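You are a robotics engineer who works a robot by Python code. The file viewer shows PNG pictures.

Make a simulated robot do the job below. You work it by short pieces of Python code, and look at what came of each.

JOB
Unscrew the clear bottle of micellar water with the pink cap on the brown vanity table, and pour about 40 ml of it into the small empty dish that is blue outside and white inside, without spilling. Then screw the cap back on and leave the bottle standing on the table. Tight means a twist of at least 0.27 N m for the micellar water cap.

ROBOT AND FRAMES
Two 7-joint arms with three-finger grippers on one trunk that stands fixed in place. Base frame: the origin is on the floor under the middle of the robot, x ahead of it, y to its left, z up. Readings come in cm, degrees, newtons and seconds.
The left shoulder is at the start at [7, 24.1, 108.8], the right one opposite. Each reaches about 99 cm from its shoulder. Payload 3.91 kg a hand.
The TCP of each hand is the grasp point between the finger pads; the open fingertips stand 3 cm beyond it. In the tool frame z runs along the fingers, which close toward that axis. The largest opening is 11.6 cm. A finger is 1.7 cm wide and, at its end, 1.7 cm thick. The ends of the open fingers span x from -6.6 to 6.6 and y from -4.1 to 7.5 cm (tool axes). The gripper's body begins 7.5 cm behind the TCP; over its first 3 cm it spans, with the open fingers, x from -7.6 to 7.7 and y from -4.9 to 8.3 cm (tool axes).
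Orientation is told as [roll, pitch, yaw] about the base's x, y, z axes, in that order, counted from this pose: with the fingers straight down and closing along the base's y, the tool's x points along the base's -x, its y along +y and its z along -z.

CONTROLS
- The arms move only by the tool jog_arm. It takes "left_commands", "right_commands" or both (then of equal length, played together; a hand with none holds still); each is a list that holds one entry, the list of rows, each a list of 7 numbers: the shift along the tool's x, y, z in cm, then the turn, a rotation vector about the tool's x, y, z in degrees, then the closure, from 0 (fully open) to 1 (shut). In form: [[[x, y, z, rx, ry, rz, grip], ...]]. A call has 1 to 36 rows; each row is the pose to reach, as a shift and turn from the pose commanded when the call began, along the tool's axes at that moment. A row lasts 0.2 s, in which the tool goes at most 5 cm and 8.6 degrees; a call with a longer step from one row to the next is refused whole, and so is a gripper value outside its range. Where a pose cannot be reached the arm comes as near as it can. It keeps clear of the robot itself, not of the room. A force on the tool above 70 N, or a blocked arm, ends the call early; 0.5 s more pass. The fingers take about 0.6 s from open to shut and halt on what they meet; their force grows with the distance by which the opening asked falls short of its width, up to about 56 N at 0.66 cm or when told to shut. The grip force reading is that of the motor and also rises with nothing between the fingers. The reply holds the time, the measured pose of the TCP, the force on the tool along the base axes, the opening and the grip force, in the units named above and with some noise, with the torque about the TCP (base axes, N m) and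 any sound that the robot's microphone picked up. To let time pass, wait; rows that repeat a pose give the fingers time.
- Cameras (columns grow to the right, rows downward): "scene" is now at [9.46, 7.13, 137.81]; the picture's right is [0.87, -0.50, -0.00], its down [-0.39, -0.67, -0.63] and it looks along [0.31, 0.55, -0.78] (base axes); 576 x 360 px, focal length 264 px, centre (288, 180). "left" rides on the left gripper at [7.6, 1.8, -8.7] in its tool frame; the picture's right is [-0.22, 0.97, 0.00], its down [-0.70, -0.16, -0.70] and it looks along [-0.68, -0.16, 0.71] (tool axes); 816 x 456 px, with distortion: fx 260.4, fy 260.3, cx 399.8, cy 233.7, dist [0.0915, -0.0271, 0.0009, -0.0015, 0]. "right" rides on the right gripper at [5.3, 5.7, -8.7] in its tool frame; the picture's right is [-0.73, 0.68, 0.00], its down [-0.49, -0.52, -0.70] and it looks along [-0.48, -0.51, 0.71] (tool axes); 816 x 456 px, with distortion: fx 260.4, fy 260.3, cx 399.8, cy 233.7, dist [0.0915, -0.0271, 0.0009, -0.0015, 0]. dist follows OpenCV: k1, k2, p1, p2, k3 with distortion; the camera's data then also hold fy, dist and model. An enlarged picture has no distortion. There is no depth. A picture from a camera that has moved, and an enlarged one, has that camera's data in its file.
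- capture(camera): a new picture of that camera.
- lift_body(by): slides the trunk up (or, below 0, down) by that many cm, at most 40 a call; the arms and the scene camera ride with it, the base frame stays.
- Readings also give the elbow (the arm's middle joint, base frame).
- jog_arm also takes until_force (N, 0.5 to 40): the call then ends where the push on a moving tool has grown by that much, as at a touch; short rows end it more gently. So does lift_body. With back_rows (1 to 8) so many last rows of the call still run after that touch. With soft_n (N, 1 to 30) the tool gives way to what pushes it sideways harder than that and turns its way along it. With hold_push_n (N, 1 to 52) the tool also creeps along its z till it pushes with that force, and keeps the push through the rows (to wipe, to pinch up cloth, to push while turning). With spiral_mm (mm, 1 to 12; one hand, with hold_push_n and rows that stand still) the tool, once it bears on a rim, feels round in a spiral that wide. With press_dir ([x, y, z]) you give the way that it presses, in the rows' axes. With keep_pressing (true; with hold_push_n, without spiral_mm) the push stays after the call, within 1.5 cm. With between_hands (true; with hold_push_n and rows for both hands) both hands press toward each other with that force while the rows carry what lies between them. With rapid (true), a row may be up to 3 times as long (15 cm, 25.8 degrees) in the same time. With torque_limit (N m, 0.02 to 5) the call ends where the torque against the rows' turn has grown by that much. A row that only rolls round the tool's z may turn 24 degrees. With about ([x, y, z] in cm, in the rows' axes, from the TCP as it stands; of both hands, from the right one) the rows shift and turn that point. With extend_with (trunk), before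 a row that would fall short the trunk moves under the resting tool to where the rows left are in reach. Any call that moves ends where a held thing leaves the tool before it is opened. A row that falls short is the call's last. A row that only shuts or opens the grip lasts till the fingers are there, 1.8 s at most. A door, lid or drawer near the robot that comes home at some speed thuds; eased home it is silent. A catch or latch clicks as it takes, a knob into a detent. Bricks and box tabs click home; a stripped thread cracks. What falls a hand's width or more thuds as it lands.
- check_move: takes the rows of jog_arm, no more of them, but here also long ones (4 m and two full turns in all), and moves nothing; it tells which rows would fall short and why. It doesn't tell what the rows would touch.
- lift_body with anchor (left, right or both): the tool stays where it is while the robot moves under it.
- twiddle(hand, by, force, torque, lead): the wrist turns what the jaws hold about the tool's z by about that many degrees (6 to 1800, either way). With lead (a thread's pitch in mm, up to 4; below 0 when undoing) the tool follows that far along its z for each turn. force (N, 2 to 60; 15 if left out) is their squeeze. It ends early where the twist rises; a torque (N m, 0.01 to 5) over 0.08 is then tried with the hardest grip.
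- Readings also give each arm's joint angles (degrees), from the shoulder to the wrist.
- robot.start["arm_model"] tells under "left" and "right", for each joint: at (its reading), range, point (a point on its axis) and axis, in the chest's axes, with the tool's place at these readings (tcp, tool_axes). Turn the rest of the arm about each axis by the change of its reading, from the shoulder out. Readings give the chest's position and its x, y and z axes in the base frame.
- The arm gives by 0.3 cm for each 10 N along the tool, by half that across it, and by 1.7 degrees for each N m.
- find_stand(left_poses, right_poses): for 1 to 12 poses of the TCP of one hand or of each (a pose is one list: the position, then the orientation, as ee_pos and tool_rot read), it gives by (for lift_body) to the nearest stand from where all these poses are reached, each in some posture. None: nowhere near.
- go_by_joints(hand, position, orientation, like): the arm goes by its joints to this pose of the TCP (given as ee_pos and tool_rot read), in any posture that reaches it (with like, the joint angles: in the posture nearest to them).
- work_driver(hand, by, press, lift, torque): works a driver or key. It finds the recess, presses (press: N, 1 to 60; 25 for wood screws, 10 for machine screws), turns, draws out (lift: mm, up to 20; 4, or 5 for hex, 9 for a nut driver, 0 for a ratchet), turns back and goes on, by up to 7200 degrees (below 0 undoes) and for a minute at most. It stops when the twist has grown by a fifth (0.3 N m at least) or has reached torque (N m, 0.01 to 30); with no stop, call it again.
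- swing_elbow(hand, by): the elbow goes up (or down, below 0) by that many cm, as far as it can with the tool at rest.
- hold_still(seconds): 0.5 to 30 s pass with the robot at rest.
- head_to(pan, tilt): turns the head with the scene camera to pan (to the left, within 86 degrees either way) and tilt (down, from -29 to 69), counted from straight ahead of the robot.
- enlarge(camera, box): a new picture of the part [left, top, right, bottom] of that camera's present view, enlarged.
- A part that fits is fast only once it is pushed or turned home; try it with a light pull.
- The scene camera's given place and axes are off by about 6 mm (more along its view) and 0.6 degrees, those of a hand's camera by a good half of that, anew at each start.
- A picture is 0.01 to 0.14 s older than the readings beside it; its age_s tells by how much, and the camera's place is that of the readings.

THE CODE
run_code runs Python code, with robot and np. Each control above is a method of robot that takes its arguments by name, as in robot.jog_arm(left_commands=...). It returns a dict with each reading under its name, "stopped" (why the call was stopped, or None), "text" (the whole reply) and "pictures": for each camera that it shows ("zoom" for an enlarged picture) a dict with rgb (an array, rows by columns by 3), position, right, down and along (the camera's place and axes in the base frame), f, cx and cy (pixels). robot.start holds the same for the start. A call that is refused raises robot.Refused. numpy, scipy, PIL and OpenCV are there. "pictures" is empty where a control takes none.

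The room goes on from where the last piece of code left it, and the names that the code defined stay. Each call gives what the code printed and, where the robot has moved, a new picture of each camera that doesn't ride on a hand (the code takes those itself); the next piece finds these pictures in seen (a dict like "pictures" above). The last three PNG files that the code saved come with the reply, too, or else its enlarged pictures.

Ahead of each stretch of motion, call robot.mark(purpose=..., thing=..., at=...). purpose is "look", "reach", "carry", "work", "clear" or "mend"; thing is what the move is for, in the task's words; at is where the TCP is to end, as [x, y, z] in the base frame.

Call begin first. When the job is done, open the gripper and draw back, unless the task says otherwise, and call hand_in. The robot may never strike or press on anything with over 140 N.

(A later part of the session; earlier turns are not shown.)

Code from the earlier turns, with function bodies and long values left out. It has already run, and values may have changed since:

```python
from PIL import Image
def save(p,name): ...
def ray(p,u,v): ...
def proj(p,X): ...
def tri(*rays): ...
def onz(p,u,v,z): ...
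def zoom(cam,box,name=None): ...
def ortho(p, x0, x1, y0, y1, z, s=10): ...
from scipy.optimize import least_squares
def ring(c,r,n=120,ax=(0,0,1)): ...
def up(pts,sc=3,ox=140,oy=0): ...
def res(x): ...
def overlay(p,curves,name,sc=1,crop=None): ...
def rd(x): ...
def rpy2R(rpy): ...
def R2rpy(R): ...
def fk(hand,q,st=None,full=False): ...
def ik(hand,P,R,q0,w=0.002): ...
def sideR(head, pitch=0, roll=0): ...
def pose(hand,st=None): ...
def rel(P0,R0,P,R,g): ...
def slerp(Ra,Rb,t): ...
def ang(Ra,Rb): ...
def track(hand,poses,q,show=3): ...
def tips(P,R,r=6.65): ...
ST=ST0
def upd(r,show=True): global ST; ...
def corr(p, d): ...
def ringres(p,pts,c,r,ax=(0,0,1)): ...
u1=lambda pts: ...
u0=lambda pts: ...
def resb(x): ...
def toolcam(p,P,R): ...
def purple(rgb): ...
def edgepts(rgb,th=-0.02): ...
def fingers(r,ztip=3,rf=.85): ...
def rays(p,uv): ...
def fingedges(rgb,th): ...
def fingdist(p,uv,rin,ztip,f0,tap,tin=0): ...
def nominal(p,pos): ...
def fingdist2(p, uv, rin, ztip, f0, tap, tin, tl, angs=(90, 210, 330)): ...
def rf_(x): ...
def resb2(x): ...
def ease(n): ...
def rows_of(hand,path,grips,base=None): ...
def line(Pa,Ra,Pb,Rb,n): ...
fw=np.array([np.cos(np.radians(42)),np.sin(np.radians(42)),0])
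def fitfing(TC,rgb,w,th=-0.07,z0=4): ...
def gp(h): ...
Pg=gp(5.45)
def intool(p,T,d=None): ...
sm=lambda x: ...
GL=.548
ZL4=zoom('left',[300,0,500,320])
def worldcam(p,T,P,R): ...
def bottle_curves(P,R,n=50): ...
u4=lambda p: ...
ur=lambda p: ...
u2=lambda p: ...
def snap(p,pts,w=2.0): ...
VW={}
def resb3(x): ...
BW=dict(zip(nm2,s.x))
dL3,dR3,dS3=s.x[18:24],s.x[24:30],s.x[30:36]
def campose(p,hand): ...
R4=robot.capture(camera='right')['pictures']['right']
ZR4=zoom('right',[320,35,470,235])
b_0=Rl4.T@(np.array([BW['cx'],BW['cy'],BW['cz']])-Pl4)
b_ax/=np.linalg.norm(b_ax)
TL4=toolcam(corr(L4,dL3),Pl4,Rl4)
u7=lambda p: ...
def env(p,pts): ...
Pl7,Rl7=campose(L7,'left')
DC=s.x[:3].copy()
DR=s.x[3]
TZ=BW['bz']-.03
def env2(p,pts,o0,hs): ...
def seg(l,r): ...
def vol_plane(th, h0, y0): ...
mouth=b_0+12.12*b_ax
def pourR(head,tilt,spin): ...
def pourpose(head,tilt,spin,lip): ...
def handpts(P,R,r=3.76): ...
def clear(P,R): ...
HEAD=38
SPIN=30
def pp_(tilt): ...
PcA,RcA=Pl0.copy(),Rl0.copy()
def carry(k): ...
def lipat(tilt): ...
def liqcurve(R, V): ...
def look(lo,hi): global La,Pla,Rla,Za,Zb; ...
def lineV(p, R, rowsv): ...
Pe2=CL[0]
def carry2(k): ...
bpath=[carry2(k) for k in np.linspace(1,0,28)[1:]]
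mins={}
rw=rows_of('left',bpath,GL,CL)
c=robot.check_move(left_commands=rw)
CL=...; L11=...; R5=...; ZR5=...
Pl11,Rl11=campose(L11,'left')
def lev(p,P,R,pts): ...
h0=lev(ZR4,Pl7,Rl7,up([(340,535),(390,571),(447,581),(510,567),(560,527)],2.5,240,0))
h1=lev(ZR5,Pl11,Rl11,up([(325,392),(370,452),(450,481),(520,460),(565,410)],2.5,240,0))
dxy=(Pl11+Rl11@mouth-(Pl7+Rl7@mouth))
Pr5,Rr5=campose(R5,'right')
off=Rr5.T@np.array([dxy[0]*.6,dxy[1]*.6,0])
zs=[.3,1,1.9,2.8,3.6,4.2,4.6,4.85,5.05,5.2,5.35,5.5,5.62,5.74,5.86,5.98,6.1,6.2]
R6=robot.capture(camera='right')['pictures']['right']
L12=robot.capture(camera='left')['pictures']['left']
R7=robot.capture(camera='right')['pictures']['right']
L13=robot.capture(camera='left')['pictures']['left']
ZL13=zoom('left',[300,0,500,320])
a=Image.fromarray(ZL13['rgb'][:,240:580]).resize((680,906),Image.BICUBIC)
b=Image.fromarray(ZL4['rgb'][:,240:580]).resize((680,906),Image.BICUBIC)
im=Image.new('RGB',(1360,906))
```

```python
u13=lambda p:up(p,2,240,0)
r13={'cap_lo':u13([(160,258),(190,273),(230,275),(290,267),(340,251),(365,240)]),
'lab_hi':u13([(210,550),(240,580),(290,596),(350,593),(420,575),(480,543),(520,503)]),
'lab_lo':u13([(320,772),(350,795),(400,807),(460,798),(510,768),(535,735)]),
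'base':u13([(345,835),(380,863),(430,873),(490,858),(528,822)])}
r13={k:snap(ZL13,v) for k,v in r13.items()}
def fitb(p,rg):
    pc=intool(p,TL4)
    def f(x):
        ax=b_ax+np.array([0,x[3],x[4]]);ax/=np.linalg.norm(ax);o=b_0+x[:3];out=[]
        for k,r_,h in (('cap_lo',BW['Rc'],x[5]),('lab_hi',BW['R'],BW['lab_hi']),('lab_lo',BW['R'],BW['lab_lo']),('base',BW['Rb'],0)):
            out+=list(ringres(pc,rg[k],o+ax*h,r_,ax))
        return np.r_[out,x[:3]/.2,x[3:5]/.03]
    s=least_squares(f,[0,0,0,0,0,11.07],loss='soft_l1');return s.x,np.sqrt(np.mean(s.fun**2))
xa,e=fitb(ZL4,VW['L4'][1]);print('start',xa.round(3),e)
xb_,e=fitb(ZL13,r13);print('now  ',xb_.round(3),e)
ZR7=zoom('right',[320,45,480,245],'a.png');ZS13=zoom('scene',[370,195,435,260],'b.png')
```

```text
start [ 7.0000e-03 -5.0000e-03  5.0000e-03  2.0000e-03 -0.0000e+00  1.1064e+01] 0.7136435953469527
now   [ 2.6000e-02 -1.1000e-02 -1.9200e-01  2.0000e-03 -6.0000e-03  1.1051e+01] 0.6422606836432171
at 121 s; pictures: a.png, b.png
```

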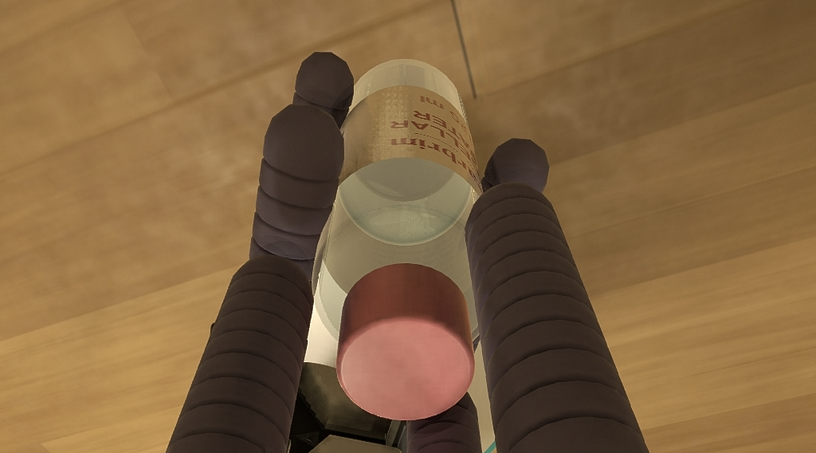

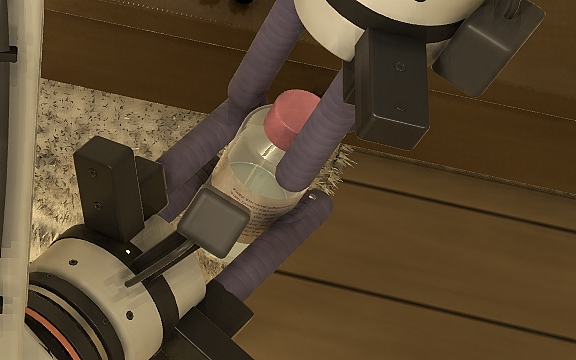

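```python
Pl13=(campose(L13,'left')[0]+pose('left')[0])/2;Rl13=slerp(campose(L13,'left')[1],pose('left')[1],.5)
Pr7=(campose(R7,'right')[0]+pose('right')[0])/2;Rr7=campose(R7,'right')[1]
Rg2=sideR(42,6.3);Pg2=Pg-.3*fw;Pab=Pg2+[0,0,.9]
Prh=np.array([46,8,110.])
n=24;lp=[];rp=[];gr=[];G0=1-3.95/11.6
for i in range(1,n+1):
    k=(i-4)/(n-4);th=sm(k/.75)
    P=Pl13+(Pab-Pl13)*th;P[2]=Pl13[2]+(Pab[2]-Pl13[2])*sm((k-.66)/.34)
    lp.append((P,slerp(Rl13,Rg2,th)))
    Q=Pr7+(Prh-Pr7)*sm((i-4)/12);Q[2]=Pr7[2]+(Prh[2]-Pr7[2])*sm(i/11)
    rp.append((Q,Rr7));gr.append(G0*(1-sm((i-6)/6)))
print([round(float(q[0][2]-Pr7[2]),1) for q in rp[:8]])
for P,R in lp[-10:]:
    pts,nm=handpts(P,R);d=(pts[:,0]-55.16)*.709+(pts[:,1]-48.48)*.705;h=pts[:,2]-pts[:,3]-TZ
    c_=np.hypot(np.maximum(-d,0),np.maximum(h,0));k=np.array([x!='bottle' for x in nm]);j=np.argmin(np.where(k,c_,99));print(P.round(1),round(c_[j],1),nm[j],clear(P,R)['dish'])
lrows=rows_of('left',lp,GL,(Pl13,Rl13));rrows=rows_of('right',rp,gr,(Pr7,Rr7))
c=robot.check_move(left_commands=lrows,right_commands=rrows);print(c['text'])
if 'every row' in c['text']:
    robot.mark(purpose='carry',thing='closed bottle back to the table',at=[float(v) for v in Pg2])
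    r=upd(robot.jog_arm(left_commands=lrows,right_commands=rrows),False);print(r['stopped'],ST['left_ee_pos'],ST['left_wrist_force'],ST['left_grip_width'])
    if r['stopped'] is None:
        path=[(Pab-np.array([0,0,d]),Rg2) for d in np.arange(.2,1.5,.12)]
        upd(robot.jog_arm(left_commands=rows_of('left',path,GL,(Pab,Rg2)),until_force=3))
    L14=robot.capture(camera='left')['pictures']['left'];save(L14,'a.png');print(campose(L14,'left')[0],Pg2)
```

```text
[0.4, 1.4, 3.0, 5.0, 7.2, 9.4, 11.6, 13.6]
[62.7 44.3 85.4] 5.1 finger (10.3, 'finger')
[63.4 46.  85.4] 4.3 rail (8.8, 'finger')
[63.9 47.3 85.4] 3.4 rail (7.7, 'finger')
[64.3 48.2 85.3] 2.8 rail (7.0, 'finger')
[64.4 48.5 84.9] 2.3 rail (6.6, 'finger')
[64.4 48.5 84.3] 1.9 rail (6.5, 'finger')
[64.4 48.5 83.7] 1.5 rail (6.3, 'finger')
[64.4 48.5 83.1] 1.3 rail (6.2, 'finger')
[64.4 48.5 82.7] 1.3 rail (6.2, 'finger')
[64.4 48.5 82.5] 1.2 rail (6.2, 'finger')
every row is in reach
None [64.53, 48.69, 82.67] [-1.0, 0.2, -0.4] 5.64
time: 128.8
left_ee_pos: [64.53, 48.68, 81.62]
left_tool_rot: [-1.0, 84.0, -139.0]
left_wrist_force: [-0.5, -0.3, -0.3]
left_torque: [0.04, -0.01, -0.02]
left_grip_width: 5.64
left_grip_force: 31.0
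left_joint angles: [84.0, 42.2, 32.7, 91.5, -34.9, 109.5, 115.9]
left_elbow: [34.97, 48.01, 118.58]
right_ee_pos: [45.91, 8.03, 110.04]
right_tool_rot: [-0.7, -0.3, -106.3]
right_wrist_force: [0.5, 0.5, -0.8]
right_torque: [0.01, 0.02, 0.01]
right_grip_width: 11.61
right_grip_force: 0.0
right_joint angles: [111.7, 15.2, 81.1, 106.1, 80.0, 98.0, -15.9]
right_elbow: [40.91, -30.66, 137.51]
left joints allow a turn about the tool's z of: [220.0, -70.0]
trunk travel left (down, up): [-78.1, 5.9]
chest position: [0.51, 0.16, 124.31]
chest axes: [[1.0, -0.0001, -0.0043], [0.0001, 1.0, -0.0015], [0.0043, 0.0015, 1.0]]
head pan, tilt: [60.1, 50.7]
stopped in row 11 (left hand): the force on the tool changed by as much as was asked; the commanded pose now lies on the row's line, as far along as the tool got
stopped: stopped in row 11 (left hand): the force on the tool changed by as much as was asked; the commanded pose now lies on the row's line, as far along as the tool got
[64.6123583  48.52828287 81.65464754] [64.39467596 48.5115762  81.61271708]
at 129 s; pictures: scene, a.png
```

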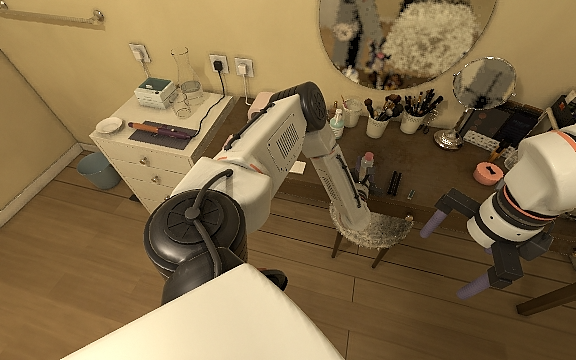

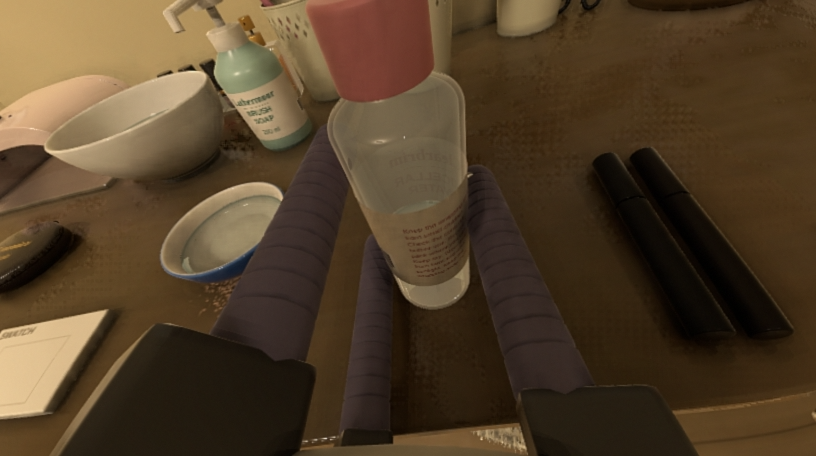

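```python
P14=(campose(L14,'left')[0]+pose('left')[0])/2
upz=np.array([0,0,1.])
path=[(P14,Rg2),(P14,Rg2),(P14,Rg2),(P14+.3*upz,Rg2),(P14+.7*upz,Rg2)];gr=[.5,.46,.42,.37,.33]
for t in ease(12):
    d=15*t;path.append((P14-d*fw+(.7+6.5*sm((d-4)/11))*upz,Rg2));gr.append(.33*(1-sm((d-9)/5)))
rw=rows_of('left',path,gr,(P14,Rg2));c=robot.check_move(left_commands=rw);print(c['text'])
if 'every row' in c['text']:
    robot.mark(purpose='clear',thing='bottle of micellar water',at=[float(v) for v in path[-1][0]])
    upd(robot.jog_arm(left_commands=rw))
    L15=robot.capture(camera='left')['pictures']['left'];save(L15,'a.png')
    ZL15=zoom('left',[220,20,520,230],'b.png');ZS15=zoom('scene',[320,120,420,210],'c.png')
```

```text
every row is in reach
time: 133.1
left_ee_pos: [53.28, 38.66, 88.89]
left_tool_rot: [1.0, 83.6, -137.1]
left_wrist_force: [-0.2, -0.6, -0.4]
left_torque: [0.01, -0.02, 0.01]
left_grip_width: 11.49
left_grip_force: 0.0
left_joint angles: [97.2, 32.9, 20.9, 119.5, -43.8, 145.1, 103.6]
left_elbow: [39.19, 43.19, 125.0]
right_ee_pos: [45.89, 8.02, 110.07]
right_tool_rot: [-0.7, -0.3, -106.3]
right_wrist_force: [0.5, -0.3, 0.3]
right_torque: [0.02, -0.01, -0.01]
right_grip_width: 11.61
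right_grip_force: 0.1
right_joint angles: [111.7, 15.2, 81.1, 106.0, 80.0, 98.1, -15.9]
right_elbow: [40.91, -30.66, 137.51]
left joints allow a turn about the tool's z of: [160.0, -100.0]
trunk travel left (down, up): [-78.1, 5.9]
chest position: [0.4, 0.15, 124.42]
chest axes: [[1.0, 0.0, -0.004], [0.0, 1.0, -0.0011], [0.004, 0.0011, 1.0]]
head pan, tilt: [60.1, 50.7]
stopped: None
at 133 s; pictures: scene, a.png, b.png, c.png
```

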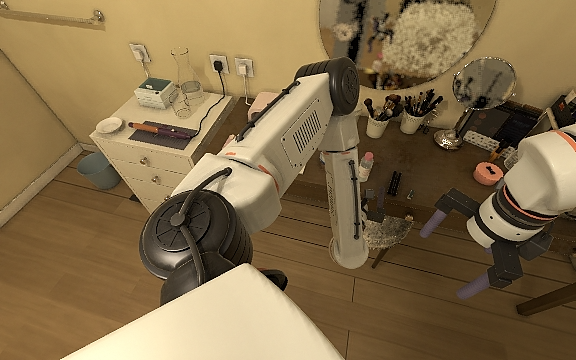

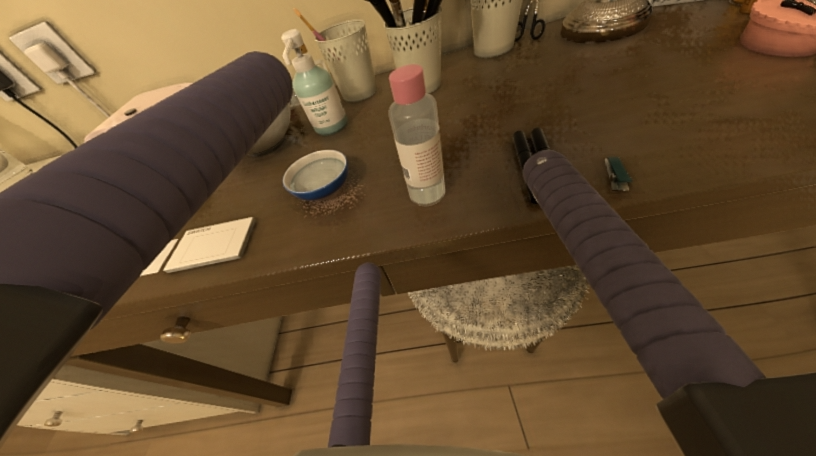

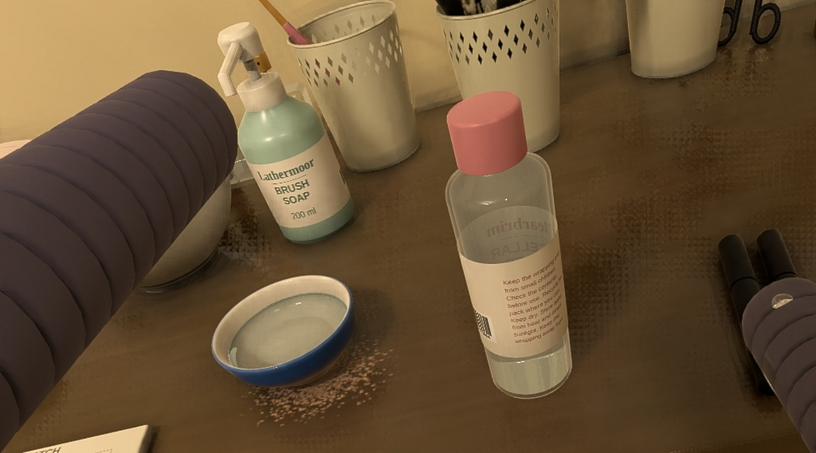

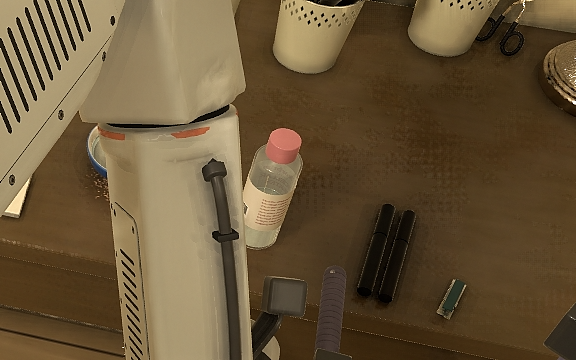

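```python
za=zoom('left',[230,120,400,250],'a.png');zb_=zoom('left',[360,140,580,270],'b.png')
pc=corr(za,dL3)
overlay(pc,[ring(DC,DR,80),ring([*DC[:2],TZ+2.0],3.7,60)],'c.png',1.5)
```

```text
at 133 s; pictures: a.png, b.png, c.png
```

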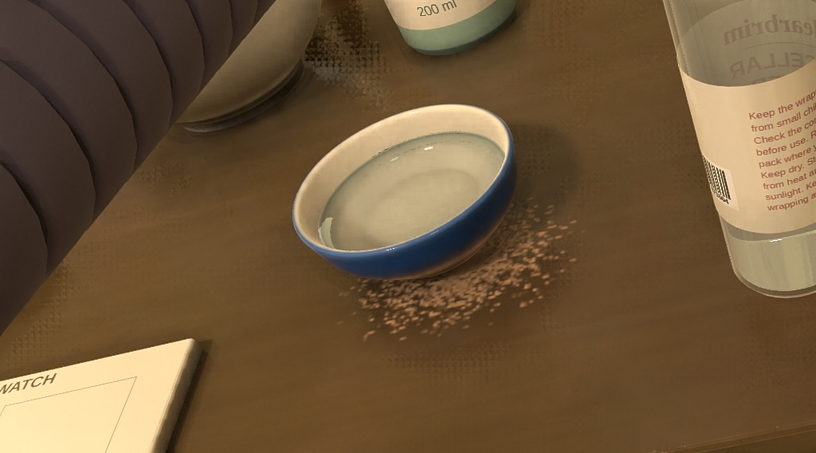

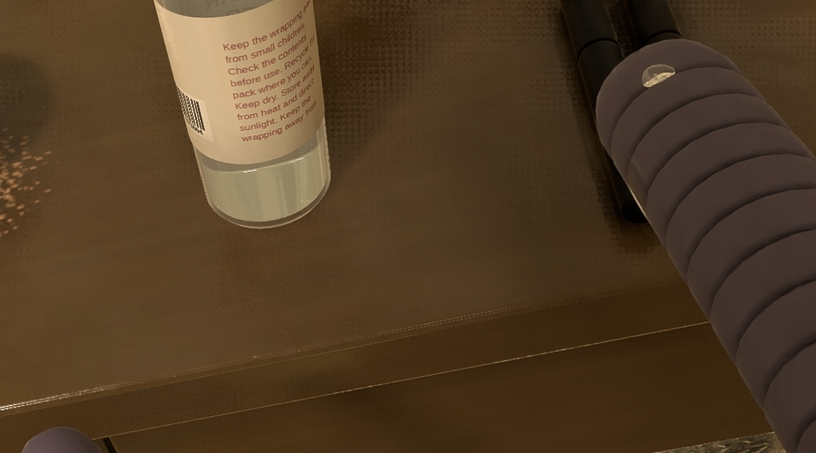

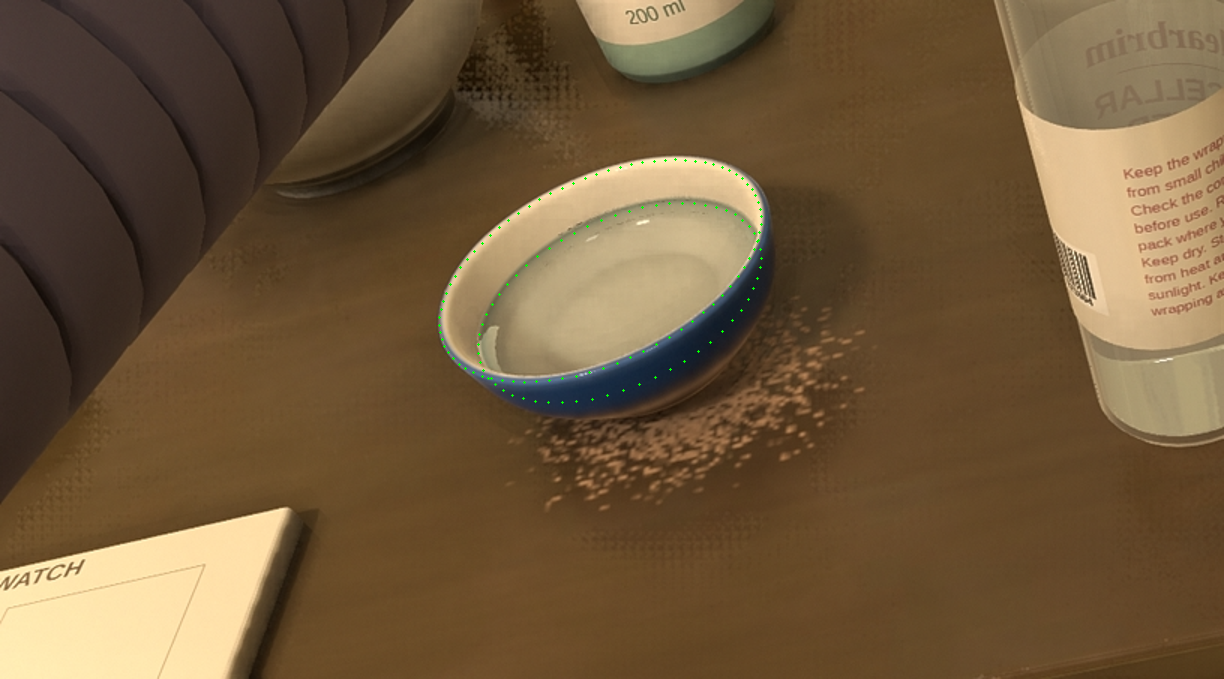

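Request:
hand_in()

```text
Handed in.
```

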